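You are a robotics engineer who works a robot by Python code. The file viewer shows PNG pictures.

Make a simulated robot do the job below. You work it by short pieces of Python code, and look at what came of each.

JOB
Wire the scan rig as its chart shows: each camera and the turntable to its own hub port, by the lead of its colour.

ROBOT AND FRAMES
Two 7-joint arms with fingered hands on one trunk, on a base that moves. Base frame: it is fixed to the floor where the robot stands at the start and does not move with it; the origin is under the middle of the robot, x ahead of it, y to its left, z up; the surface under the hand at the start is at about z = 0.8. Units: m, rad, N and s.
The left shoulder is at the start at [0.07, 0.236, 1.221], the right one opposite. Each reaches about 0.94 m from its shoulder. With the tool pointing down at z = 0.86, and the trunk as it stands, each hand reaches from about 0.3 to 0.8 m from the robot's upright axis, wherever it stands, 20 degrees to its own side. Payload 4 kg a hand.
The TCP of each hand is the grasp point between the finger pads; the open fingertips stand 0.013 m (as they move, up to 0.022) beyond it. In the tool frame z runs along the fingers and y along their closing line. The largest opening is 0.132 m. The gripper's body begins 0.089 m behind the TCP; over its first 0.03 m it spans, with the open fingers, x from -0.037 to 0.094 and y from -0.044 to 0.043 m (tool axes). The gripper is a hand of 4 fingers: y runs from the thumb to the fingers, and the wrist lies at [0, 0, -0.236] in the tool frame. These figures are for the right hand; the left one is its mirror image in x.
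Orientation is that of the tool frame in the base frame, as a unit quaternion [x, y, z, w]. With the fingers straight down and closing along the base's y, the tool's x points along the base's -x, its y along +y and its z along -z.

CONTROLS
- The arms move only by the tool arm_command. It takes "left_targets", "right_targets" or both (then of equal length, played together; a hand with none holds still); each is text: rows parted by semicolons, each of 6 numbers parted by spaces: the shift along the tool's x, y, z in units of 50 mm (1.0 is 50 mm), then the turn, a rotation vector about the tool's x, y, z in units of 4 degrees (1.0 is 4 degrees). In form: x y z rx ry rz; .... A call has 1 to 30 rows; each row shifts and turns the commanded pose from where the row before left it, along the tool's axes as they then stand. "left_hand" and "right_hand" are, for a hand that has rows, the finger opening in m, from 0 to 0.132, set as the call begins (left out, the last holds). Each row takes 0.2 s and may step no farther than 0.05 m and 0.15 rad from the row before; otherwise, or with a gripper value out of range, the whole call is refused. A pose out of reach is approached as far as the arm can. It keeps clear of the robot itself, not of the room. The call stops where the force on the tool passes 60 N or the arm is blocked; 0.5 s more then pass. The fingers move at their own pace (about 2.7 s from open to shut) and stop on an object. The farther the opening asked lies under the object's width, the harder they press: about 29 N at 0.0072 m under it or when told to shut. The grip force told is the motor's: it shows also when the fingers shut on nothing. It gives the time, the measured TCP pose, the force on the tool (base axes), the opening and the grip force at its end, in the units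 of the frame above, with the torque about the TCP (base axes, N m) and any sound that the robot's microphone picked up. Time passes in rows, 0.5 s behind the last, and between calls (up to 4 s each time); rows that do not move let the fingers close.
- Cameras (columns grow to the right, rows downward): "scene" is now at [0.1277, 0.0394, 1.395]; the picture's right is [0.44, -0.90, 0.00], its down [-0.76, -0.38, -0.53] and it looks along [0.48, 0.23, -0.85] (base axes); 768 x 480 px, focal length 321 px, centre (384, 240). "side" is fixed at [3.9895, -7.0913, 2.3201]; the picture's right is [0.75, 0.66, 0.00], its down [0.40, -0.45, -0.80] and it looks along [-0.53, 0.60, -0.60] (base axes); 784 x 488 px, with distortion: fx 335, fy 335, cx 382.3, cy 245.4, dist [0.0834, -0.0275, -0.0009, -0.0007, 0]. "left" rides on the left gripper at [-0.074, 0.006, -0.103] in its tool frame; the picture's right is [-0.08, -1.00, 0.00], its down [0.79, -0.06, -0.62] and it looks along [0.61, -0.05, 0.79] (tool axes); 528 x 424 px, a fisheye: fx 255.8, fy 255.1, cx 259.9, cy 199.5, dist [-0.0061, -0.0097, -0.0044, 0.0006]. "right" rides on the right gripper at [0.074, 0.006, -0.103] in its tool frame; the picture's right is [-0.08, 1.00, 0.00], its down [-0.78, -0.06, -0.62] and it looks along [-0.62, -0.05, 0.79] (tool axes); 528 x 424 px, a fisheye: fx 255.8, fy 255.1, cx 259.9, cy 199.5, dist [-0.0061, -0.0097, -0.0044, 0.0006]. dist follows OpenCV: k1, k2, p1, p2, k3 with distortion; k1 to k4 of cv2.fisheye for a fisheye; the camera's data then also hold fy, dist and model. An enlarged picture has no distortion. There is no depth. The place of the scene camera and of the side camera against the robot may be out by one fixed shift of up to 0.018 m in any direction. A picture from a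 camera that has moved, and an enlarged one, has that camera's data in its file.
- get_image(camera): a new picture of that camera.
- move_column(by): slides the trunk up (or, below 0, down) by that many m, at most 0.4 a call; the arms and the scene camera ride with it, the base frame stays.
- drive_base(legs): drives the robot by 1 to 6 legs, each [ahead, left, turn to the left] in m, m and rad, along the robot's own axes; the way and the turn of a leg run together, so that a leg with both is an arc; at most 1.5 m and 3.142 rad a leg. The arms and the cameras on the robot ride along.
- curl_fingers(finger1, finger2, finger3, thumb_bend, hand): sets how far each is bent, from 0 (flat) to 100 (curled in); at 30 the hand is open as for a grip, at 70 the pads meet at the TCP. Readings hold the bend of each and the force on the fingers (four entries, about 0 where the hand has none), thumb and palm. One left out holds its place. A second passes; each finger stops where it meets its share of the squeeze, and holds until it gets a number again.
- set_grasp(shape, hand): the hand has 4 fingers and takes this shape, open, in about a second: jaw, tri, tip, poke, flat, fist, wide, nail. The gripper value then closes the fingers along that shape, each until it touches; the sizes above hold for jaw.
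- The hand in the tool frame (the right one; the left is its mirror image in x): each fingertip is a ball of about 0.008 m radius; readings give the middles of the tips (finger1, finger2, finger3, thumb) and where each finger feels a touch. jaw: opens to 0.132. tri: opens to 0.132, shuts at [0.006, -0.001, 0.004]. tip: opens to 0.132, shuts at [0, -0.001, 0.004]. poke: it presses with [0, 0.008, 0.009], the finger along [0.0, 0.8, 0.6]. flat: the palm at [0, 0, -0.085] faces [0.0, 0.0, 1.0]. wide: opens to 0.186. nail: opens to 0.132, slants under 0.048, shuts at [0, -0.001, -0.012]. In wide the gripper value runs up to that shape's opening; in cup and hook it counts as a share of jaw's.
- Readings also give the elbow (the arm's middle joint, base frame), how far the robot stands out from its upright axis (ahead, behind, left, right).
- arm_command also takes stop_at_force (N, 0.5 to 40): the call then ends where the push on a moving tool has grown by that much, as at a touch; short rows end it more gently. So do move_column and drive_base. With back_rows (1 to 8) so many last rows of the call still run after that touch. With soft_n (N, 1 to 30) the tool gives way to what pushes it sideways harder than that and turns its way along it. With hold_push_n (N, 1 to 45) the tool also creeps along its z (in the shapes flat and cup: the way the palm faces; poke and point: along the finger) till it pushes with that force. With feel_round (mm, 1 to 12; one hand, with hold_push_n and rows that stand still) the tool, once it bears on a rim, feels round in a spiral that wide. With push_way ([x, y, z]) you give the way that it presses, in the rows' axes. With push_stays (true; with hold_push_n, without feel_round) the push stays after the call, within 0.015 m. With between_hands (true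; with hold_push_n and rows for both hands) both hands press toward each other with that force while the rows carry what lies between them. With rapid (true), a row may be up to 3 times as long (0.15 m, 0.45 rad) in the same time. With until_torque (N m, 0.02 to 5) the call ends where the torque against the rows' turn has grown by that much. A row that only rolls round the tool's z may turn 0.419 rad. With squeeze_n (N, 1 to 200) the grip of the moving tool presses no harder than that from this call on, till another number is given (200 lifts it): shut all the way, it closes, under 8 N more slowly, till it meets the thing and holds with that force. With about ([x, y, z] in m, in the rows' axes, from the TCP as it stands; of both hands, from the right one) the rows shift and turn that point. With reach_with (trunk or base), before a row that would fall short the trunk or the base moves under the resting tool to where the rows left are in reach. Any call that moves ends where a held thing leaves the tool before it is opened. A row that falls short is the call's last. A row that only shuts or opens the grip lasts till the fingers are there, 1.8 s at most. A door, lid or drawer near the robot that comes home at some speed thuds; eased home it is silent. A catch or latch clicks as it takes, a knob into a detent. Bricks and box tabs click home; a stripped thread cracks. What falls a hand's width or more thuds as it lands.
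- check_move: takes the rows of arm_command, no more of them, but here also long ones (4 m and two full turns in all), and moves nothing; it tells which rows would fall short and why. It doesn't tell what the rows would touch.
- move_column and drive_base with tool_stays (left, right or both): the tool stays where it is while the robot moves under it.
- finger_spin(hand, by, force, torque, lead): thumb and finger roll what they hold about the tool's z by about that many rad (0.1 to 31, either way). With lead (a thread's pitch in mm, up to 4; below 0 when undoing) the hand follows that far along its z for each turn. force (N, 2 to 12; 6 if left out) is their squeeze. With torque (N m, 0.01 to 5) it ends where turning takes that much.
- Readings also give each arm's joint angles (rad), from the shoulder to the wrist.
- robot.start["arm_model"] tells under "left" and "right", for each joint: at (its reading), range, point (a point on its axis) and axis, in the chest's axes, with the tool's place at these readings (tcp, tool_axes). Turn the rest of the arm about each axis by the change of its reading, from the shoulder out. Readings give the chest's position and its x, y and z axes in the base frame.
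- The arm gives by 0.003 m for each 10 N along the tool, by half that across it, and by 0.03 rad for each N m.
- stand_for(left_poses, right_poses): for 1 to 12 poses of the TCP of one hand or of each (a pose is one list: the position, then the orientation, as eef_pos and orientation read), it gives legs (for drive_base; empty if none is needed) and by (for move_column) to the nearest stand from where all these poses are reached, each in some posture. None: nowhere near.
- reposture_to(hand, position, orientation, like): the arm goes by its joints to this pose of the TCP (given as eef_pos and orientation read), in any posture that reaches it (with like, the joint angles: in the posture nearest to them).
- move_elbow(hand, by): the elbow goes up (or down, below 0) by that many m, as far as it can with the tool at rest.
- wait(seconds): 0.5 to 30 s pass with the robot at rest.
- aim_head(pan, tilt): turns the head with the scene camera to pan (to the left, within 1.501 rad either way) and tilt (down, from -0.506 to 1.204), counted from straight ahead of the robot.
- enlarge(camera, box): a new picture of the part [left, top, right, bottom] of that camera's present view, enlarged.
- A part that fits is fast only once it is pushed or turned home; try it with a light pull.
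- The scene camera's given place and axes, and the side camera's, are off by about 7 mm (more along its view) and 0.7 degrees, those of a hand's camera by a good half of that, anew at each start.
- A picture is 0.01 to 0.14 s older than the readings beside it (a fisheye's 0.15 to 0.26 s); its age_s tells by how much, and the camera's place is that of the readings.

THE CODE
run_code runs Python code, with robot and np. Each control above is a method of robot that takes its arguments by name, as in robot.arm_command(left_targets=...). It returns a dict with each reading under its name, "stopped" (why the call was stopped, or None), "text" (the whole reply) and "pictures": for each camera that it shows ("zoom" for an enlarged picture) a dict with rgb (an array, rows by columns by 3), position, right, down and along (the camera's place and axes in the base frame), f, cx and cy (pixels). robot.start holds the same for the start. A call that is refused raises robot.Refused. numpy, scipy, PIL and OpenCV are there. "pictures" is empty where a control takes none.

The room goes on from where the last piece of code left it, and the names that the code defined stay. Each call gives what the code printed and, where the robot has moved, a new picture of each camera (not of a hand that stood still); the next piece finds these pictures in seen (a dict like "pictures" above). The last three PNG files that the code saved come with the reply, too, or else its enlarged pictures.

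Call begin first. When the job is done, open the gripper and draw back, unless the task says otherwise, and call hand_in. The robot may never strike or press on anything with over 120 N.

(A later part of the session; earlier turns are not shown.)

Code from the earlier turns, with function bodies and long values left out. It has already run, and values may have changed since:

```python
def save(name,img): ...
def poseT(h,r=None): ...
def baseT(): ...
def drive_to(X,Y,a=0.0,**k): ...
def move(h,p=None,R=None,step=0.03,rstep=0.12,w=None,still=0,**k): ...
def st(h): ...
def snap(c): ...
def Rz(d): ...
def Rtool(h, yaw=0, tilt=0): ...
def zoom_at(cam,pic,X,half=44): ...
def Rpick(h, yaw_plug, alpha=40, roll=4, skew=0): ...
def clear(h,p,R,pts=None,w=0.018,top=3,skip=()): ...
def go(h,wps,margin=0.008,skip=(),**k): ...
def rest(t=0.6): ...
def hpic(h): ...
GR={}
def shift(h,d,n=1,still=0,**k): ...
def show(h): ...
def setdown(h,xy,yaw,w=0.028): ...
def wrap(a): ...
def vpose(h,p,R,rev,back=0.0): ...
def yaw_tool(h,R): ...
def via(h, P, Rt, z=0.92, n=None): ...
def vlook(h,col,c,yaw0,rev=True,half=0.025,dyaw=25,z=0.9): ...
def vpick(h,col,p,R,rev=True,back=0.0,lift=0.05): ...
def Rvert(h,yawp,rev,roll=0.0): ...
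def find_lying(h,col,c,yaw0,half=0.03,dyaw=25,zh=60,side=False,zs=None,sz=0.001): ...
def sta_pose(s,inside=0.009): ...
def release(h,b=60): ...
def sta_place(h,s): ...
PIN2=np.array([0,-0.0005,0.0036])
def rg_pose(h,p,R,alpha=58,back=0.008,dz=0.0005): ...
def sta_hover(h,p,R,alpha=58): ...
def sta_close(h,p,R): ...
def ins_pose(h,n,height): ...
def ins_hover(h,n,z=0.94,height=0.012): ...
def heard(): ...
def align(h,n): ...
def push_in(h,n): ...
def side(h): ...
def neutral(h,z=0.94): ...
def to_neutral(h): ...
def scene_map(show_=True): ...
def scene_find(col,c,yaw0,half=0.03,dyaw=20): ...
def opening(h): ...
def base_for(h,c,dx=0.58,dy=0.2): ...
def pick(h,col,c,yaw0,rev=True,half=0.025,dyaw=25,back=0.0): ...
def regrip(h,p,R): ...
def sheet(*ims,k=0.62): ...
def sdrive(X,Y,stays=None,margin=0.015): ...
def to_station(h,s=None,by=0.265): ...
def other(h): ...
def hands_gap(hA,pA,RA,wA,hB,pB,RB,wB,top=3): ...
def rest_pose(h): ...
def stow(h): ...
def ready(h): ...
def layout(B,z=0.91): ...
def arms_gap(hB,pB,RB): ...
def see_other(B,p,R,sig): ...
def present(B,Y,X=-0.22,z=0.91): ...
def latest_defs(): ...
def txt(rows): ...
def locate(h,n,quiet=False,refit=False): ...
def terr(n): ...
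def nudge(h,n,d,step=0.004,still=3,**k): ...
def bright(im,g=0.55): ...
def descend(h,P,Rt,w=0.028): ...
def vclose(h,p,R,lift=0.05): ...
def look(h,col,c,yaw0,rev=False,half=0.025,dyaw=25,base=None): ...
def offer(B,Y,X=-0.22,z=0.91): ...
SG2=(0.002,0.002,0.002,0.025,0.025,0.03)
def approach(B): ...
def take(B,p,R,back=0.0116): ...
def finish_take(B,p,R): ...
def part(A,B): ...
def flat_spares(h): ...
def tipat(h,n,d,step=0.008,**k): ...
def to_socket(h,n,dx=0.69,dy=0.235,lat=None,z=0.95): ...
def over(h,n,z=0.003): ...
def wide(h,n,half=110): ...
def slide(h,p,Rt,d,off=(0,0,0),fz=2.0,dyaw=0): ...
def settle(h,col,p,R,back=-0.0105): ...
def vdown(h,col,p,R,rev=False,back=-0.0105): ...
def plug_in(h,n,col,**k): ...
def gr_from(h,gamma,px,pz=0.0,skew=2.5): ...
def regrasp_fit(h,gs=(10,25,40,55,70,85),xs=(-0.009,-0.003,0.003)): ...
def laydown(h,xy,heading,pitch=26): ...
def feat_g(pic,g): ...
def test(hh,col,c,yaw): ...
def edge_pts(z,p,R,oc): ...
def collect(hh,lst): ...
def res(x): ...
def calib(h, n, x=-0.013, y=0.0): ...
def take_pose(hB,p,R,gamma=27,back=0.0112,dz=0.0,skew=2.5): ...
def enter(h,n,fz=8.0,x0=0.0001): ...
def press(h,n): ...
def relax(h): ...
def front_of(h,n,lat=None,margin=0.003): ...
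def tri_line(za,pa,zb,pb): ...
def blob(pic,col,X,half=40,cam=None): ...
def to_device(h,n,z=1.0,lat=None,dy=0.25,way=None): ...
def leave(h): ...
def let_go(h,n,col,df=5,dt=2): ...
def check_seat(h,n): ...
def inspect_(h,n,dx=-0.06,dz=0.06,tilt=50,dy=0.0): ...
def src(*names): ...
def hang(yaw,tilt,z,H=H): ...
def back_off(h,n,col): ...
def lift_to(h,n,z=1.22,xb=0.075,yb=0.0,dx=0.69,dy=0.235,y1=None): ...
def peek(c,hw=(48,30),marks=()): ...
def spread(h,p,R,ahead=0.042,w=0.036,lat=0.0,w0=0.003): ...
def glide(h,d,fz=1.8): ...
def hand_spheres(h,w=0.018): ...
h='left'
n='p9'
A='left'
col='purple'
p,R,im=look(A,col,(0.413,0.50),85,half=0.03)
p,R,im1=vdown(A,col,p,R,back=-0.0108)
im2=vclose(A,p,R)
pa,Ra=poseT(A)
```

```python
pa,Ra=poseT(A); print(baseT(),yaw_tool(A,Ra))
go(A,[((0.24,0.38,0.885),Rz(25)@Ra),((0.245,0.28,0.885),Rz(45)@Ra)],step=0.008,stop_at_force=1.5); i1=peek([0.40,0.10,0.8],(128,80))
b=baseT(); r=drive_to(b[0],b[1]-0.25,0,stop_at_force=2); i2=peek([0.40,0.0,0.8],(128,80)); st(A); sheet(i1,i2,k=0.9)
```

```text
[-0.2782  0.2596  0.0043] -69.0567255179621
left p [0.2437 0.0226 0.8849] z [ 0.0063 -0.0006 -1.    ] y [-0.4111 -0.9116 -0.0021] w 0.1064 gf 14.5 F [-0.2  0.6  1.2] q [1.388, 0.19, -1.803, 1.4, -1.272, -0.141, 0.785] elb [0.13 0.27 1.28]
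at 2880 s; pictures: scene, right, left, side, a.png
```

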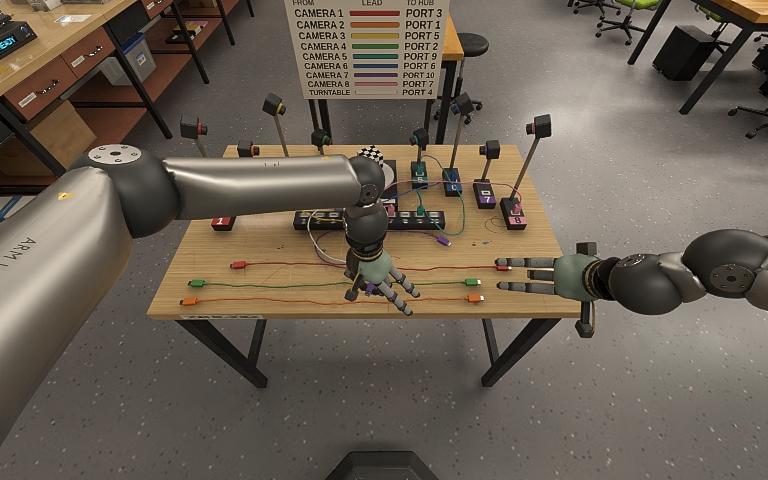

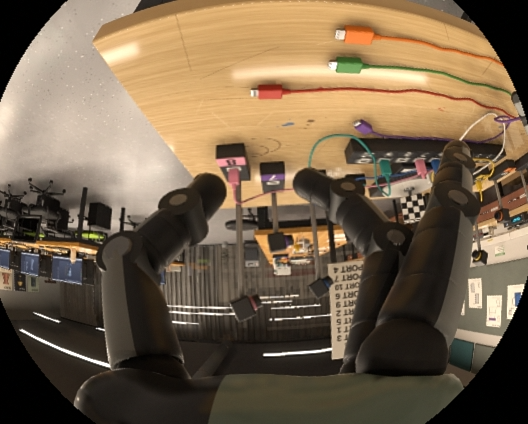

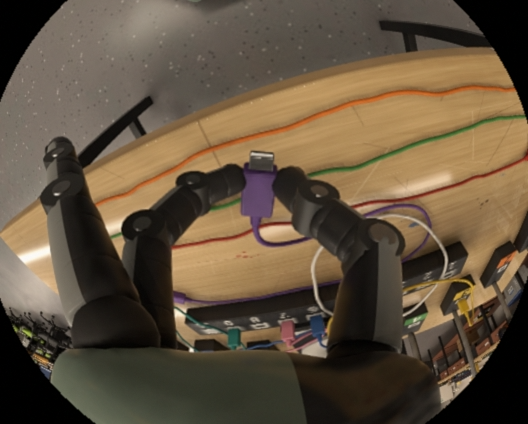

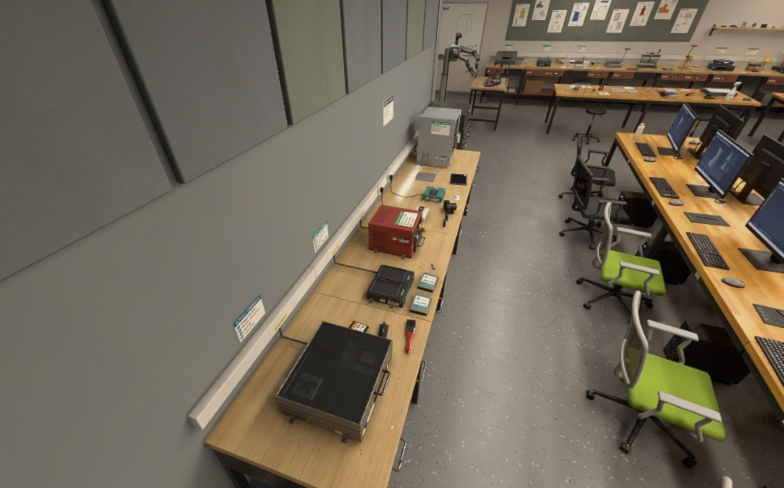

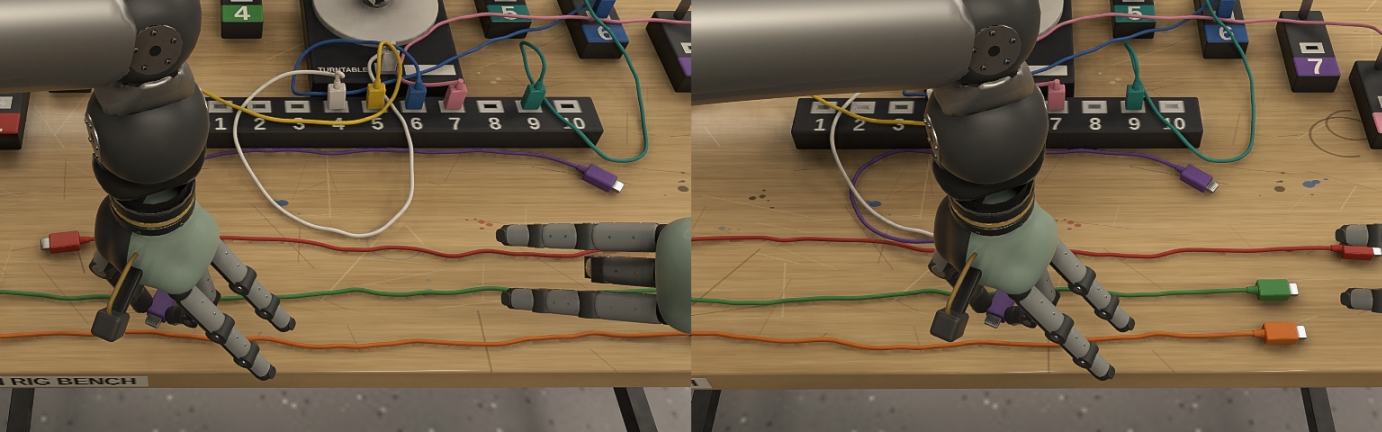

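```python
pa,Ra=poseT(A); go(A,[((0.24,-0.10,0.87),Ra)],step=0.008,stop_at_force=1.5); i1=peek([0.42,0.0,0.8],(96,60))
b=baseT(); r=drive_to(b[0],b[1]-0.16,0,stop_at_force=2); i2=peek([0.42,0.0,0.8],(96,60)); st(A); sheet(i1,i2,k=0.9)
```

```text
left p [ 0.2393 -0.2596  0.87  ] z [ 0.0071  0.0013 -1.    ] y [-0.4093 -0.9124 -0.0041] w 0.1064 gf 14.6 F [ 0.2 -0.6 -1. ] q [1.337, -0.173, -1.812, 1.009, -1.274, -0.099, 0.771] elb [ 0.12 -0.02  1.27]
at 2889 s; pictures: scene, right, left, side, a.png
```

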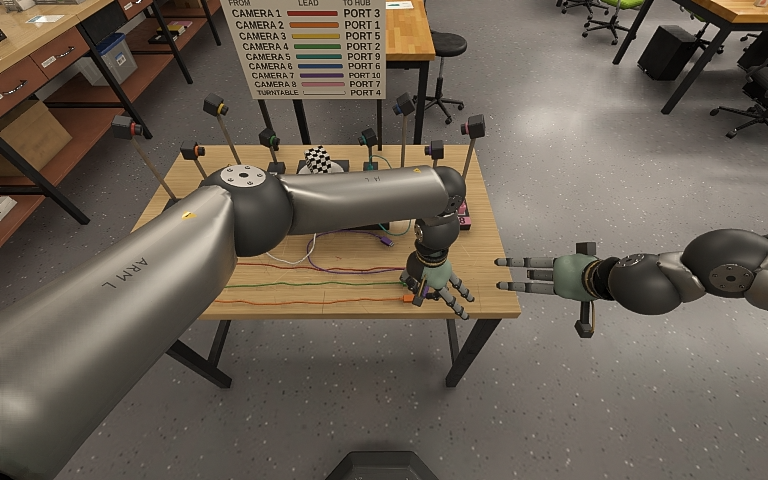

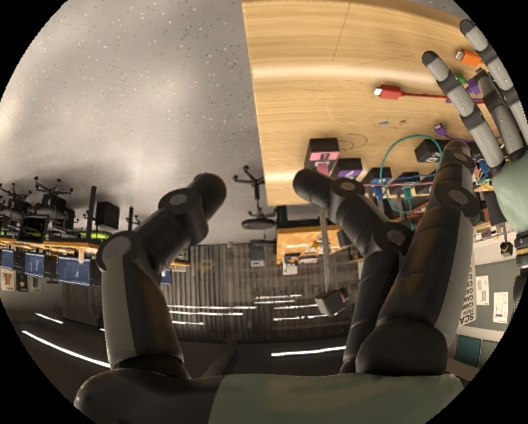

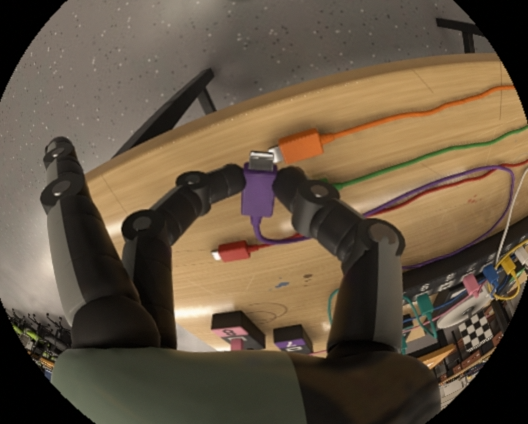

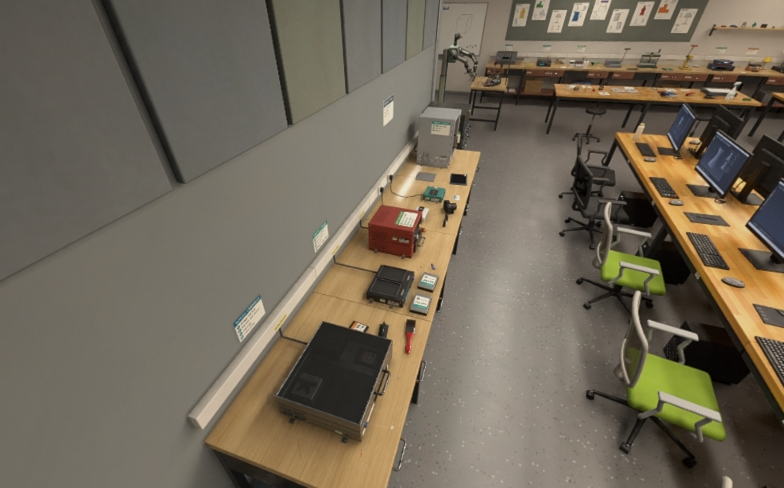

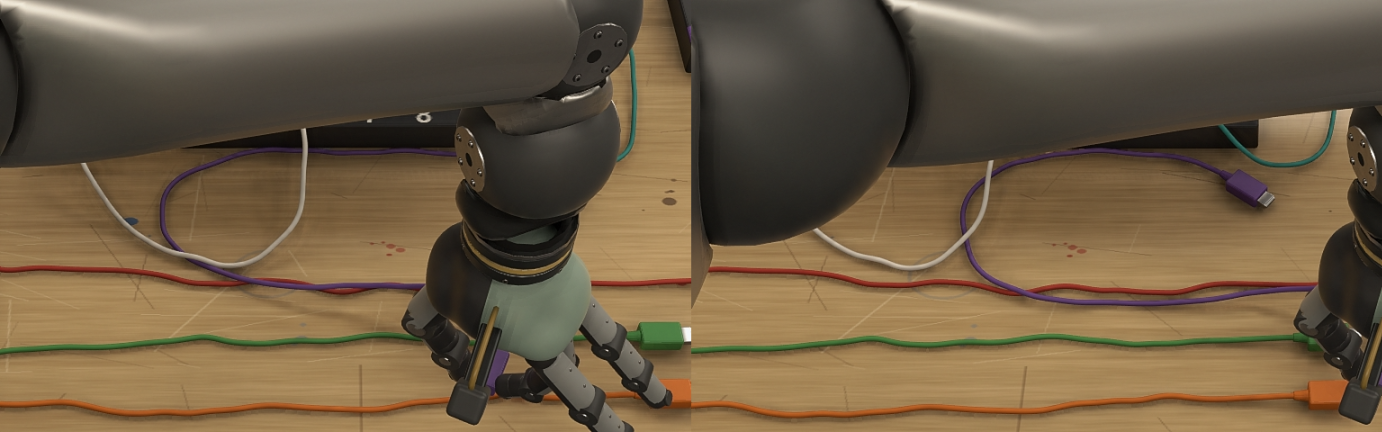

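```python
b=baseT(); r=drive_to(b[0],b[1]-0.10,0,stop_at_force=2)
pa,Ra=poseT(A); go(A,[(pa+[0.04,0,0.04],Ra)],step=0.01,stop_at_force=2); sdrive(-0.22,-0.36,stays=A)
im0=offer('right',-0.33,z=0.92); p,R,im=approach('right'); sheet(im0,im,k=0.9)
```

```text
inhand: pinch in plug [10.   1.   4.5] gamma 92.2 change [ 0.5 -0.2 -0.4] [-1.3 -3.2  0.7] inl 0.91 score 0.84
[(('finger', 'thumb'), 0.0041), (('thumb', 'finger'), 0.0059), (('palm', 'cam'), 0.0211), (('thumb', 'thumb'), 0.0221)]
seen: off [ 2.7 -1.9  2.9] [-0.5 -1.5 -0.1] score 0.87
at 2913 s; pictures: scene, right, left, side, a.png
```

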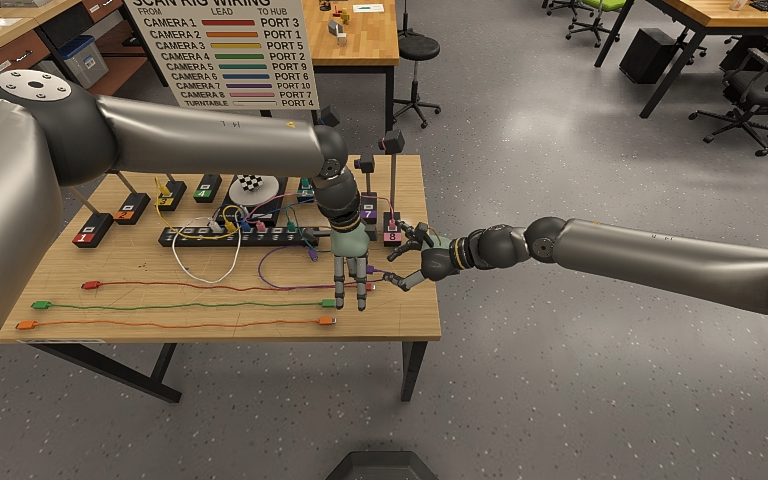

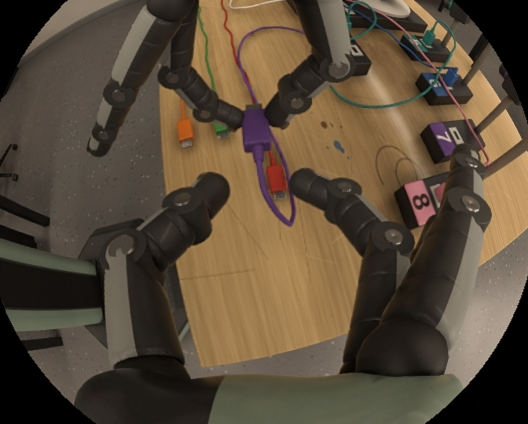

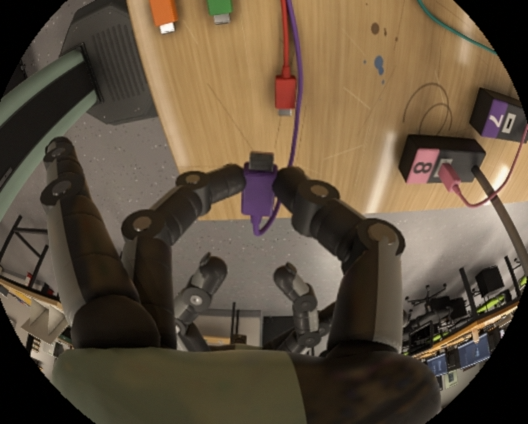

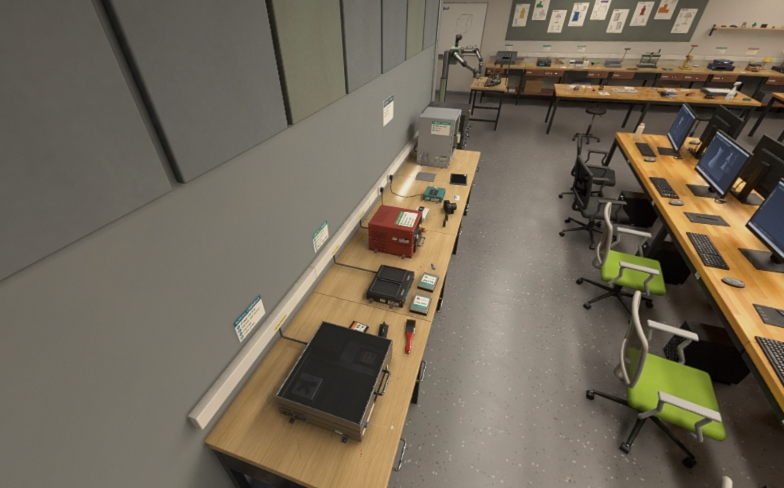

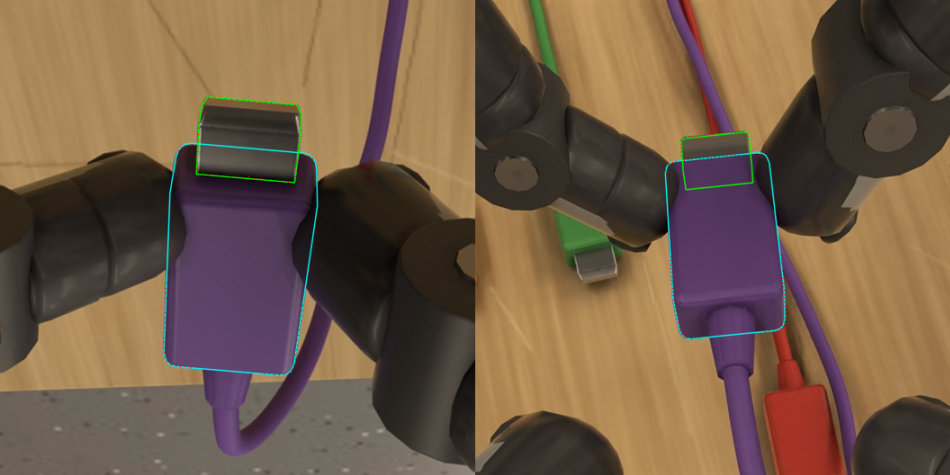

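```python
GRs=dict(GR)
for g in [20,27,32,37]:
    for sk in [0,2.5,5,-2.5]:
        GR['right']=gr_from('right',g,-0.0095,skew=sk); P_,Rt_=ins_pose('right','c7',0.0); print(g,sk,clear('right',P_-[0,0,0.009],Rt_,w=0.013,top=4))
GR.update(GRs)
```

```text
20 0 [(-0.0066, 'head8', 'wrist'), (-0.0024, 'lens8', 'wrist'), (0.0058, 'pole8', 'thumb'), (0.015, 'stand7', 'thumb')]
20 2.5 [(-0.0146, 'head8', 'wrist'), (-0.0069, 'lens8', 'wrist'), (0.0039, 'pole8', 'thumb'), (0.0144, 'stand7', 'thumb')]
20 5 [(-0.0218, 'head8', 'wrist'), (-0.0098, 'lens8', 'wrist'), (0.0021, 'pole8', 'thumb'), (0.0138, 'stand7', 'thumb')]
20 -2.5 [(0.0017, 'head8', 'wrist'), (0.0031, 'lens8', 'wrist'), (0.0079, 'pole8', 'thumb'), (0.0149, 'stand7', 'finger')]
27 0 [(0.0046, 'pole8', 'thumb'), (0.0089, 'head8', 'wrist'), (0.015, 'stand7', 'thumb'), (0.0185, 'lens8', 'wrist')]
27 2.5 [(0.0026, 'pole8', 'thumb'), (0.0038, 'head8', 'wrist'), (0.0143, 'stand7', 'thumb'), (0.0157, 'lens8', 'wrist')]
27 5 [(-0.0003, 'head8', 'wrist'), (0.0007, 'pole8', 'thumb'), (0.0137, 'stand7', 'thumb'), (0.0141, 'lens8', 'wrist')]
27 -2.5 [(0.0066, 'pole8', 'thumb'), (0.0149, 'head8', 'wrist'), (0.0149, 'stand7', 'finger'), (0.0221, 'lens8', 'wrist')]
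32 0 [(0.0045, 'pole8', 'thumb'), (0.0149, 'stand7', 'thumb'), (0.0237, 'head8', 'wrist'), (0.0317, 'stand8', 'thumb')]
32 2.5 [(0.0027, 'pole8', 'thumb'), (0.0143, 'stand7', 'thumb'), (0.02, 'head8', 'wrist'), (0.0311, 'stand8', 'thumb')]
32 5 [(0.0009, 'pole8', 'thumb'), (0.0137, 'stand7', 'thumb'), (0.0171, 'head8', 'wrist'), (0.0304, 'stand8', 'thumb')]
32 -2.5 [(0.0065, 'pole8', 'thumb'), (0.0149, 'stand7', 'finger'), (0.028, 'head8', 'wrist'), (0.0319, 'boot_c6', 'spare')]
37 0 [(0.0045, 'pole8', 'thumb'), (0.0149, 'stand7', 'thumb'), (0.0314, 'stand8', 'thumb'), (0.0343, 'boot_c6', 'spare')]
37 2.5 [(0.0028, 'pole8', 'thumb'), (0.0143, 'stand7', 'thumb'), (0.0308, 'stand8', 'thumb'), (0.035, 'boot_c6', 'spare')]
37 5 [(0.0011, 'pole8', 'thumb'), (0.0136, 'stand7', 'thumb'), (0.0299, 'stand8', 'thumb'), (0.0343, 'head8', 'wrist')]
37 -2.5 [(0.0064, 'pole8', 'thumb'), (0.0149, 'stand7', 'finger'), (0.0321, 'stand8', 'thumb'), (0.033, 'stand6', 'spare')]
at 2913 s; pictures: none, as the robot has not moved
```

```python
code='''
TK={'gamma':27,'skew':2.5}
def take_pose(hB,p,R,gamma=None,back=0.0112,dz=0.0,skew=None):
    gamma=TK['gamma'] if gamma is None else gamma; skew=TK['skew'] if skew is None else skew
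    Rt=R@Rpick(hB,0,90-gamma,0.5,skew); return p+R@[-back,0,dz]-Rt@PIN2,Rt
'''
open('lib56.py','w').write(code); exec(code)
TK.update(gamma=32,skew=0.5); P_,Rt_=take_pose('right',p,R); print(hands_gap('left',*poseT('left'),opening('left'),'right',P_,Rt_,0.028,5))
move('right',P_-Rt_[:,2]*0.045,Rt_,step=0.008,still=2); rest(0.5); p,R,im=see_other('right',p,R,SG2)
im=take('right',p,R,back=0.0118); save('a',im); TK.update(gamma=27,skew=2.5)
```

```text
[(('finger', 'thumb'), 0.0012), (('thumb', 'finger'), 0.003), (('palm', 'cam'), 0.0107), (('thumb', 'thumb'), 0.0193), (('wrist', 'cam'), 0.0263)]
seen: off [ 1.   0.6 -0.3] [ 0.3 -0.1  0. ] score 0.90
seen: off [-0.7 -0.5 -1.4] [-0.7 -0.2  0.2] score 0.91
seen: off [0.1 1.4 2.6] [ 0.6 -0.  -0.1] score 0.92
seen: off [-0.9 -1.4 -1.2] [0.1 0.2 0. ] score 0.91
tips in plug [[-10.5, -24.0, -0.3], [-11.7, 23.2, -0.0]]
B [0.0, 4.2, 0.1, 0.1, 5.1, 0.0] A [0.1, 14.4, 0.0, 0.0, 15.2, 0.0] [-0.5  0.3 -0. ]
seen: off [-0.1 -0.3 -0.3] [-0.6  0.2  0.4] score 0.91
B [0.1, 11.9, 0.0, 0.0, 12.8, 0.1] tips in plug [[-11.2, -12.6, 0.0], [-12.0, 17.6, 1.0]]
inhand: pinch in plug [-9.8  0.4 -1.1] gamma 32.9 change [-0.6 -0.6  0.8] [ 0.9 -1.2  0.9] inl 0.98 score 0.94
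ff [0.0, 22.3, 0.0, 0.0, 22.3, 0.1]
at 2938 s; pictures: scene, right, left, side, a.png
```

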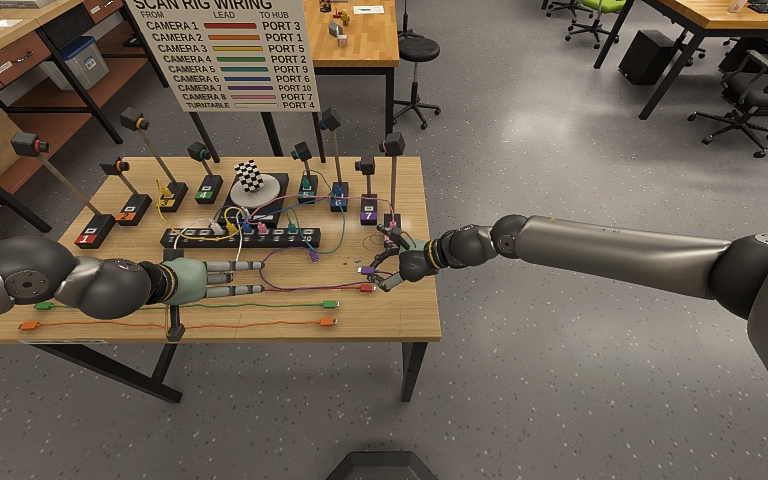

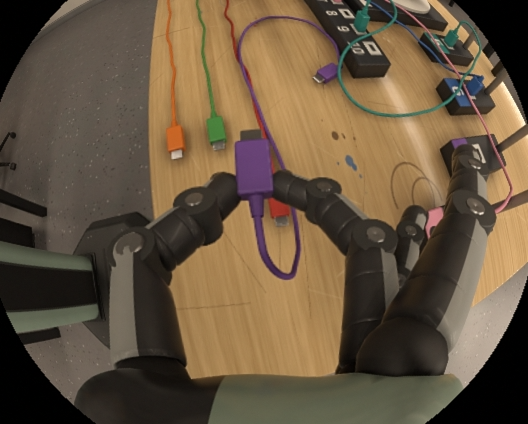

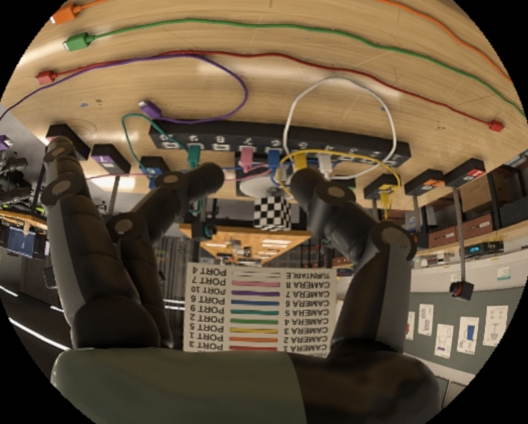

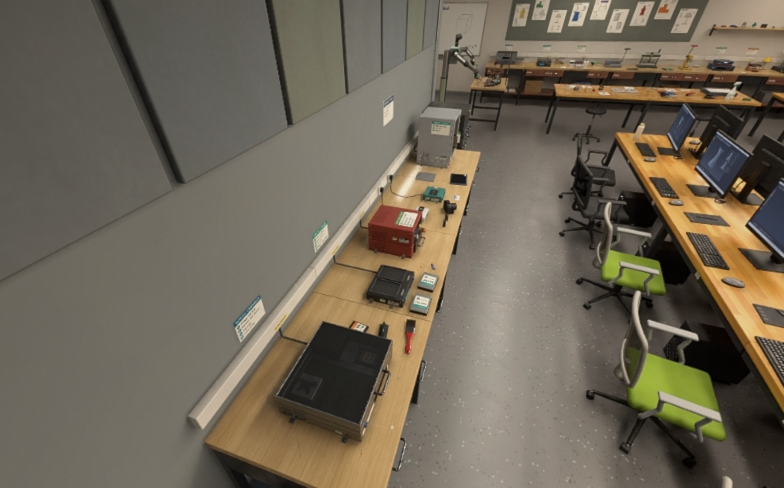

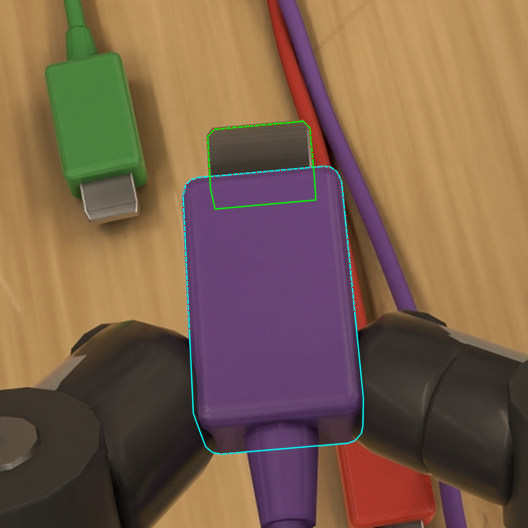

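```python
h='right'; n='c7'
go(h,[((0.36,-0.33,0.98),Rtool(h,20,40))],step=0.015,stop_at_force=2.5)
sdrive(-0.12,-0.10,stays=h); P,Rt=ins_pose(h,n,0.0); print(clear(h,P-[0,0,0.009],Rt,w=opening(h),top=4))
go(h,[(P+[-0.15,0.02,0.08],Rt),(P+[-0.08,0.015,0.035],Rt)],step=0.012,stop_at_force=2.0); rest(0.5)
hp=hpic(h); z=zoom_at('scene',snap('scene'),[0.60,-0.33,0.87],(48,30)); save('a',z['rgb']); save('b',wide(h,n,130))
```

```text
[(0.0028, 'pole8', 'thumb'), (0.0147, 'stand7', 'thumb'), (0.022, 'head8', 'wrist'), (0.0317, 'stand8', 'thumb')]
at 2958 s; pictures: scene, right, left, side, a.png, b.png
```

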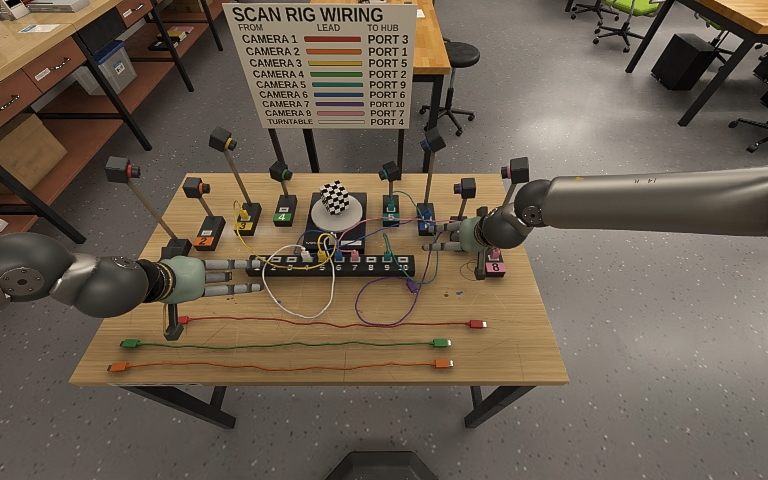

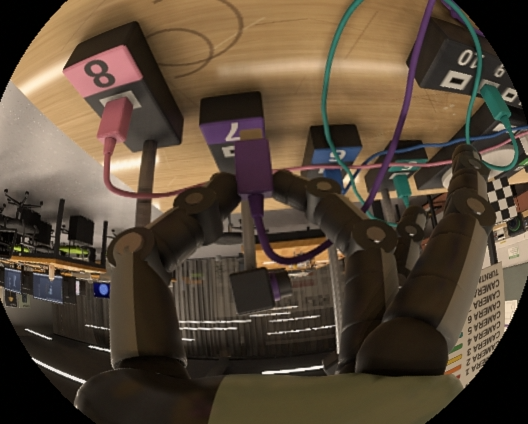

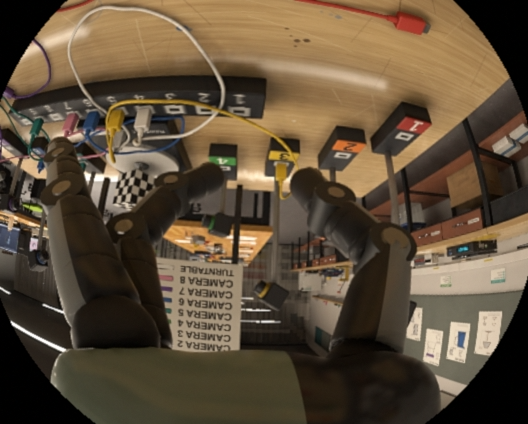

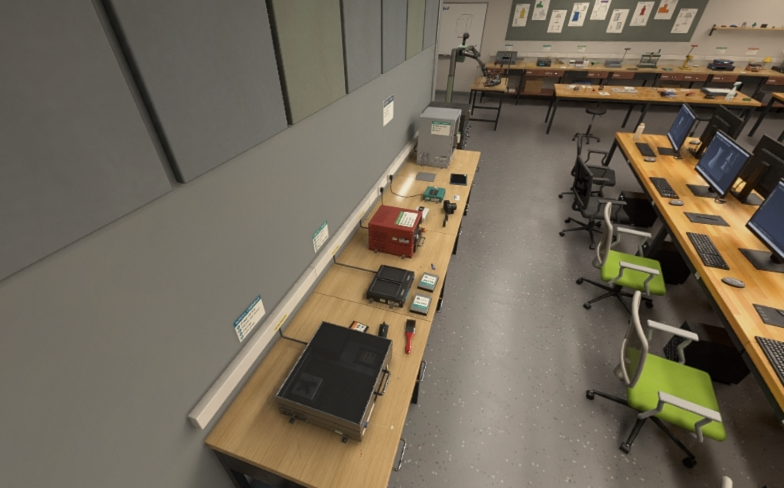

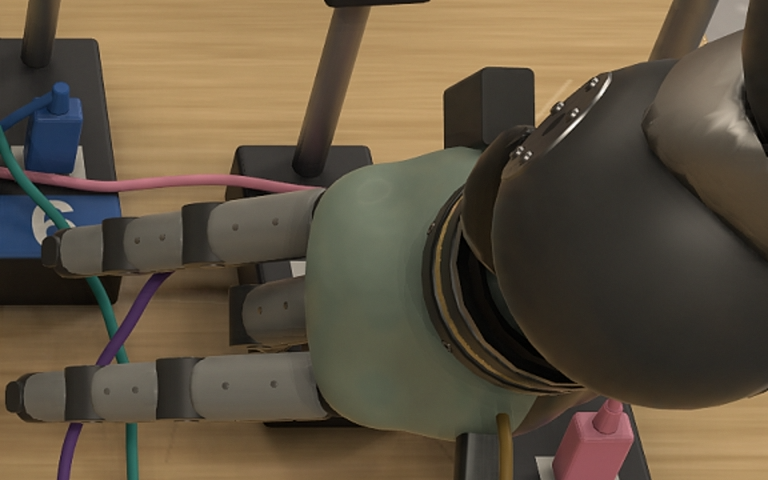

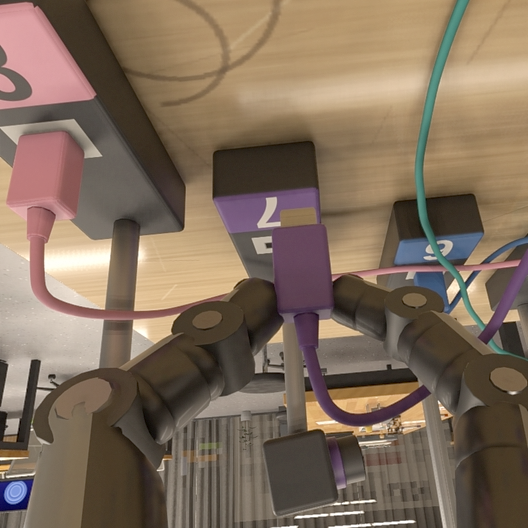

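```python
go(h,[(P+[-0.03,0.015,0.035],Rt)],margin=0.003,step=0.008,stop_at_force=2)
tipat(h,n,[-0.02,0.012,0.012],stop_at_force=2.5); rest(0.5); im0=locate(h,n)
nudge(h,n,[-0.02,0.002,0.009],stop_at_force=2.5); rest(0.5); im=locate(h,n); show(h); sheet(im,wide(h,n,130),k=0.9)
```

```text
tip err [-19.2  12.1  11.4] turn [ 0.2 -0.2 -0.5] plug inl 0.91 sock inl 0.79 F [-0.1 -0.2 -0.3]
tip err [-18.9   1.8   9.1] turn [ 0.2 -0.2 -0.6] plug inl 0.95 sock inl 1.00 F [ 0.1  0.1 -0.3]
right fingers w 0.1081 bend [1.0, 68.0, 12.0, 65.0] ff [0.1, 22.0, 0.0, 0.0, 22.1, 0.0] tips [[0.0221, 0.1031, -0.0132], [-0.0002, 0.0116, 0.0038], [-0.0224, 0.0898, -0.0021], [0.0005, -0.0172, 0.0028]]
at 2964 s; pictures: scene, right, side, a.png
```

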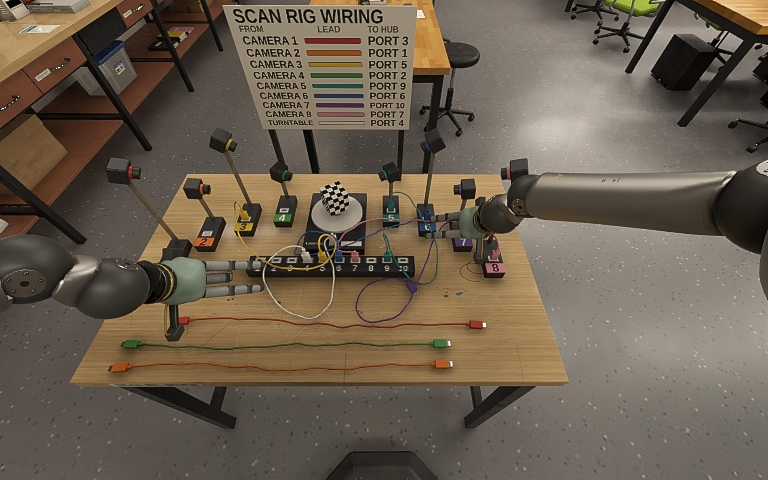

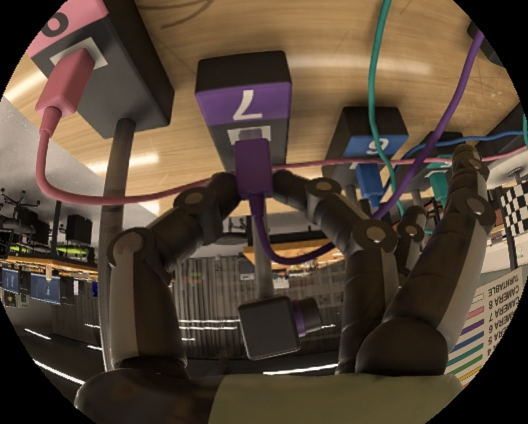

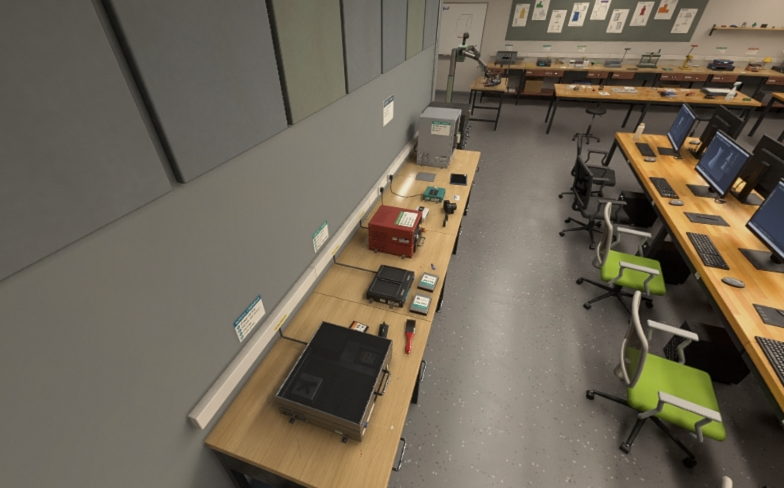

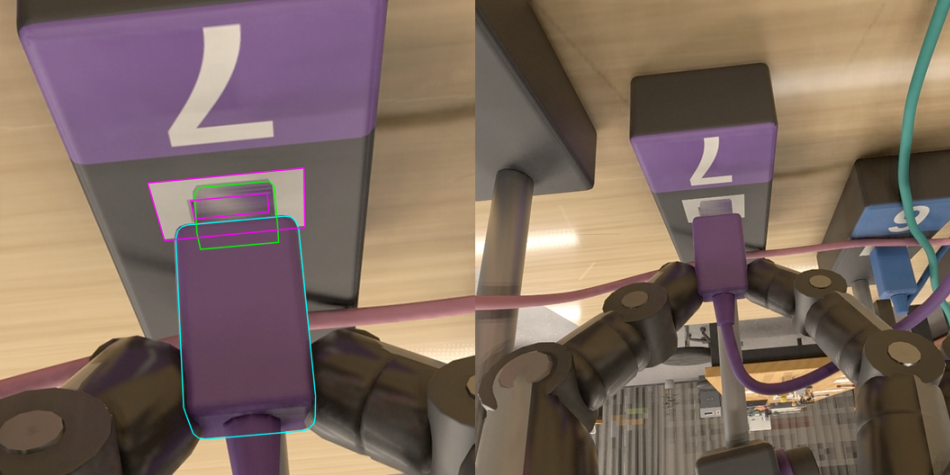

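```python
calib(h,n); im=over(h,n); show(h); sheet(im,wide(h,n,150),k=0.9)
```

```text
touch [0.1, 0.1, 0.2, 0.7, 2.2] tip [-13.4   0.4   0.1] -> along ray 0.7 mm
tip err [-13.2  -0.    3.7] turn [ 0.2 -0.2 -0.6] plug inl 1.00 sock inl 1.00 F [ 0.1 -0.5 -0.4]
tip err [-0.4  0.   6.3] turn [ 0.2 -0.2 -0.6] plug inl 0.99 sock inl 0.90 F [0.1 0.  0.2]
tip err [-0.1 -0.3  2.7] turn [ 0.2 -0.2 -0.6] plug inl 0.97 sock inl 0.88 F [ 0.  -0.  -0.4]
right fingers w 0.1081 bend [1.0, 68.0, 12.0, 65.0] ff [0.0, 22.0, 0.1, 0.0, 22.1, 0.0] tips [[0.0221, 0.1031, -0.0132], [-0.0002, 0.0116, 0.0038], [-0.0228, 0.0911, -0.003], [0.0005, -0.0172, 0.0028]]
at 2978 s; pictures: scene, right, side, a.png
```

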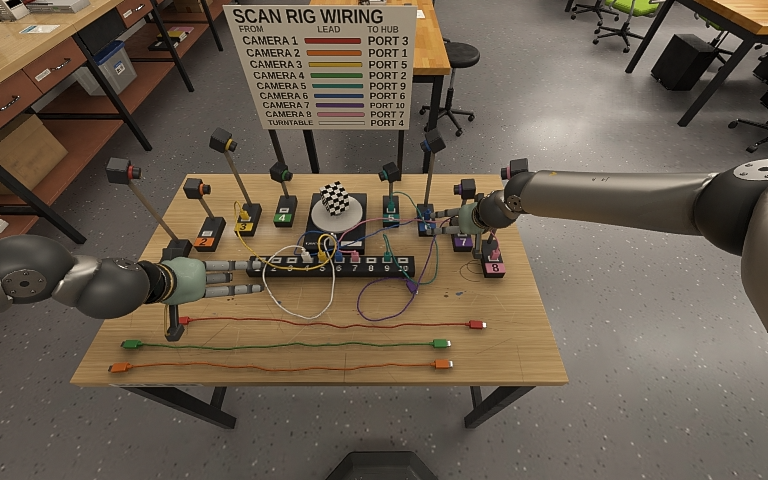

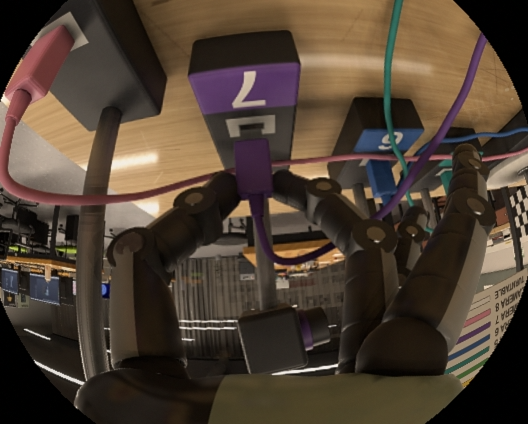

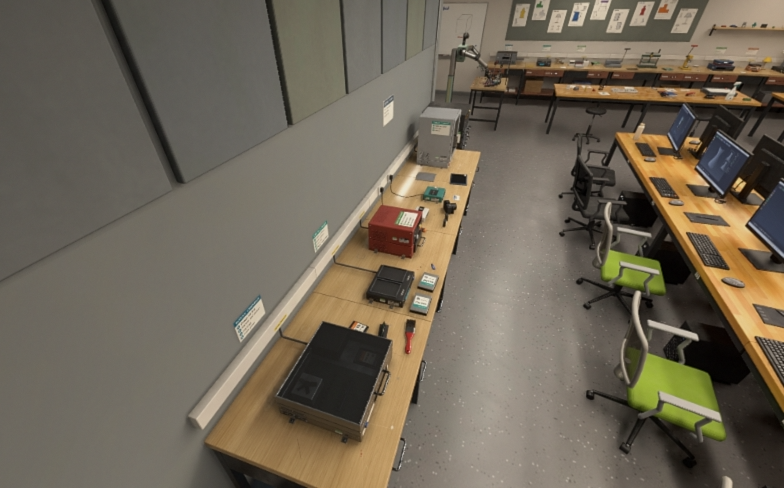

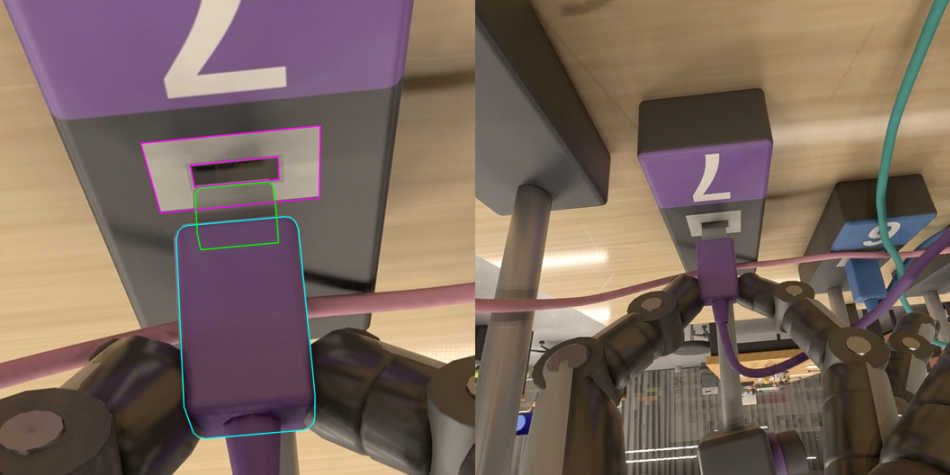

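```python
plug_in(h,n,'purple')
```

```text
tip err [ 0.  -0.2  1. ] turn [ 0.2 -0.2 -0.6] plug inl 0.99 sock inl 0.88 F [ 0.2  0.2 -0.2]
[0.3, 1.1, 1.5, 1.6, 2.2, 3.6, 4.1, 5.9, 6.2, 6.9]
tip err [ 0.4 -0.2 -4.1] turn [-1.5  1.5 -1. ] plug inl 0.97 sock inl 0.97 F [-0.2 -0.8  6.7]
  > heard: snap
[6.9, 9.0, 9.7, 10.7, 7.7, 'snap', 8.7, 10.2, 12.2, 13.0, 14.2] F [-1.  -2.  14.2]
tip err [ 0.3  0.1 -9.3] turn [-0.6  0.8 -0.6] plug inl 1.00 sock inl 0.97 F [-0.9 -1.5 14.4]
relaxed [1.6 0.2 1.2]
released ff [0.1, 0.0, 0.0, 0.1, 0.1, 0.0] open 0.0258 F [-0.   0.1  0.2]
[ 0.1 -0.3 -0.1] [ 0.   0.1 -0.3]
seated c7 gap mm -0.13 inl 0.99 0.94
at 3008 s; pictures: scene, right, side, a.png
```

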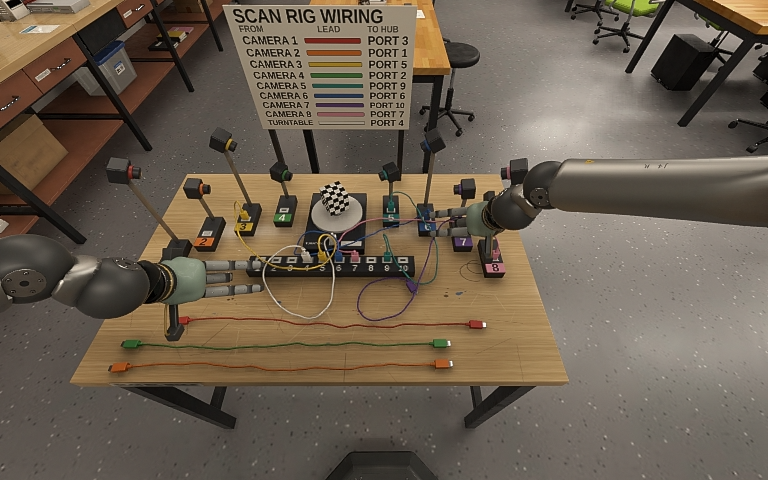

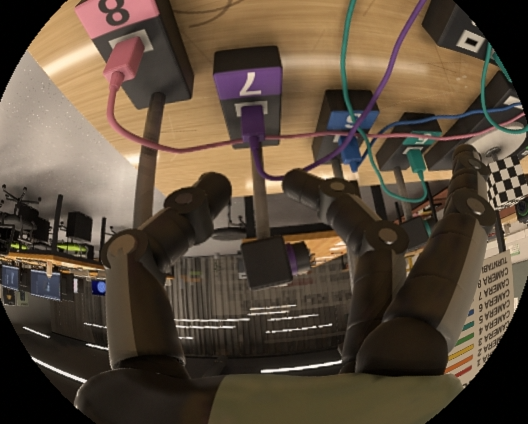

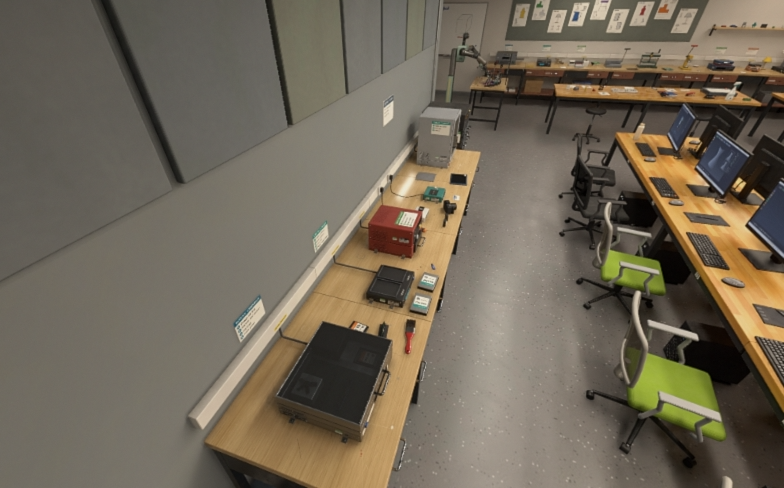

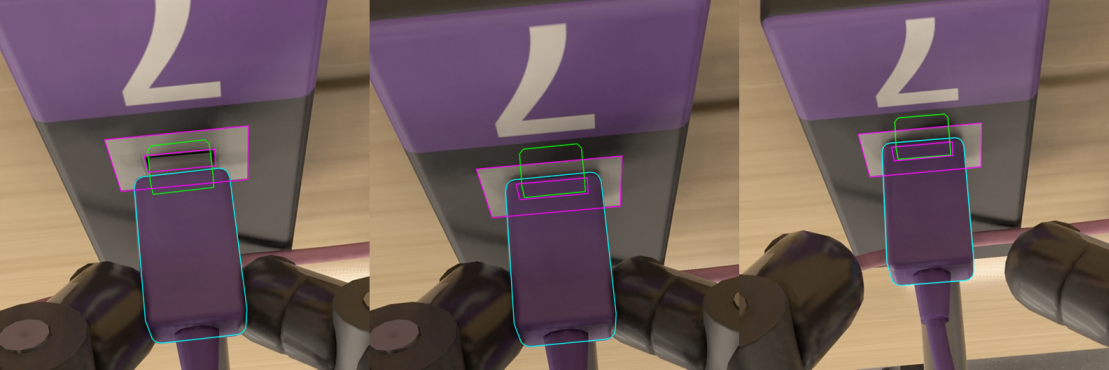

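```python
r=shift(h,[-0.10,0.01,0.05],10,1,stop_at_force=2); print(r['stopped']); leave(h); stow(h)
z=zoom_at('scene',snap('scene'),[0.44,-0.13,0.81],(56,35)); save('a',z['rgb'])
```

```text
None
at 3022 s; pictures: scene, right, side, a.png
```

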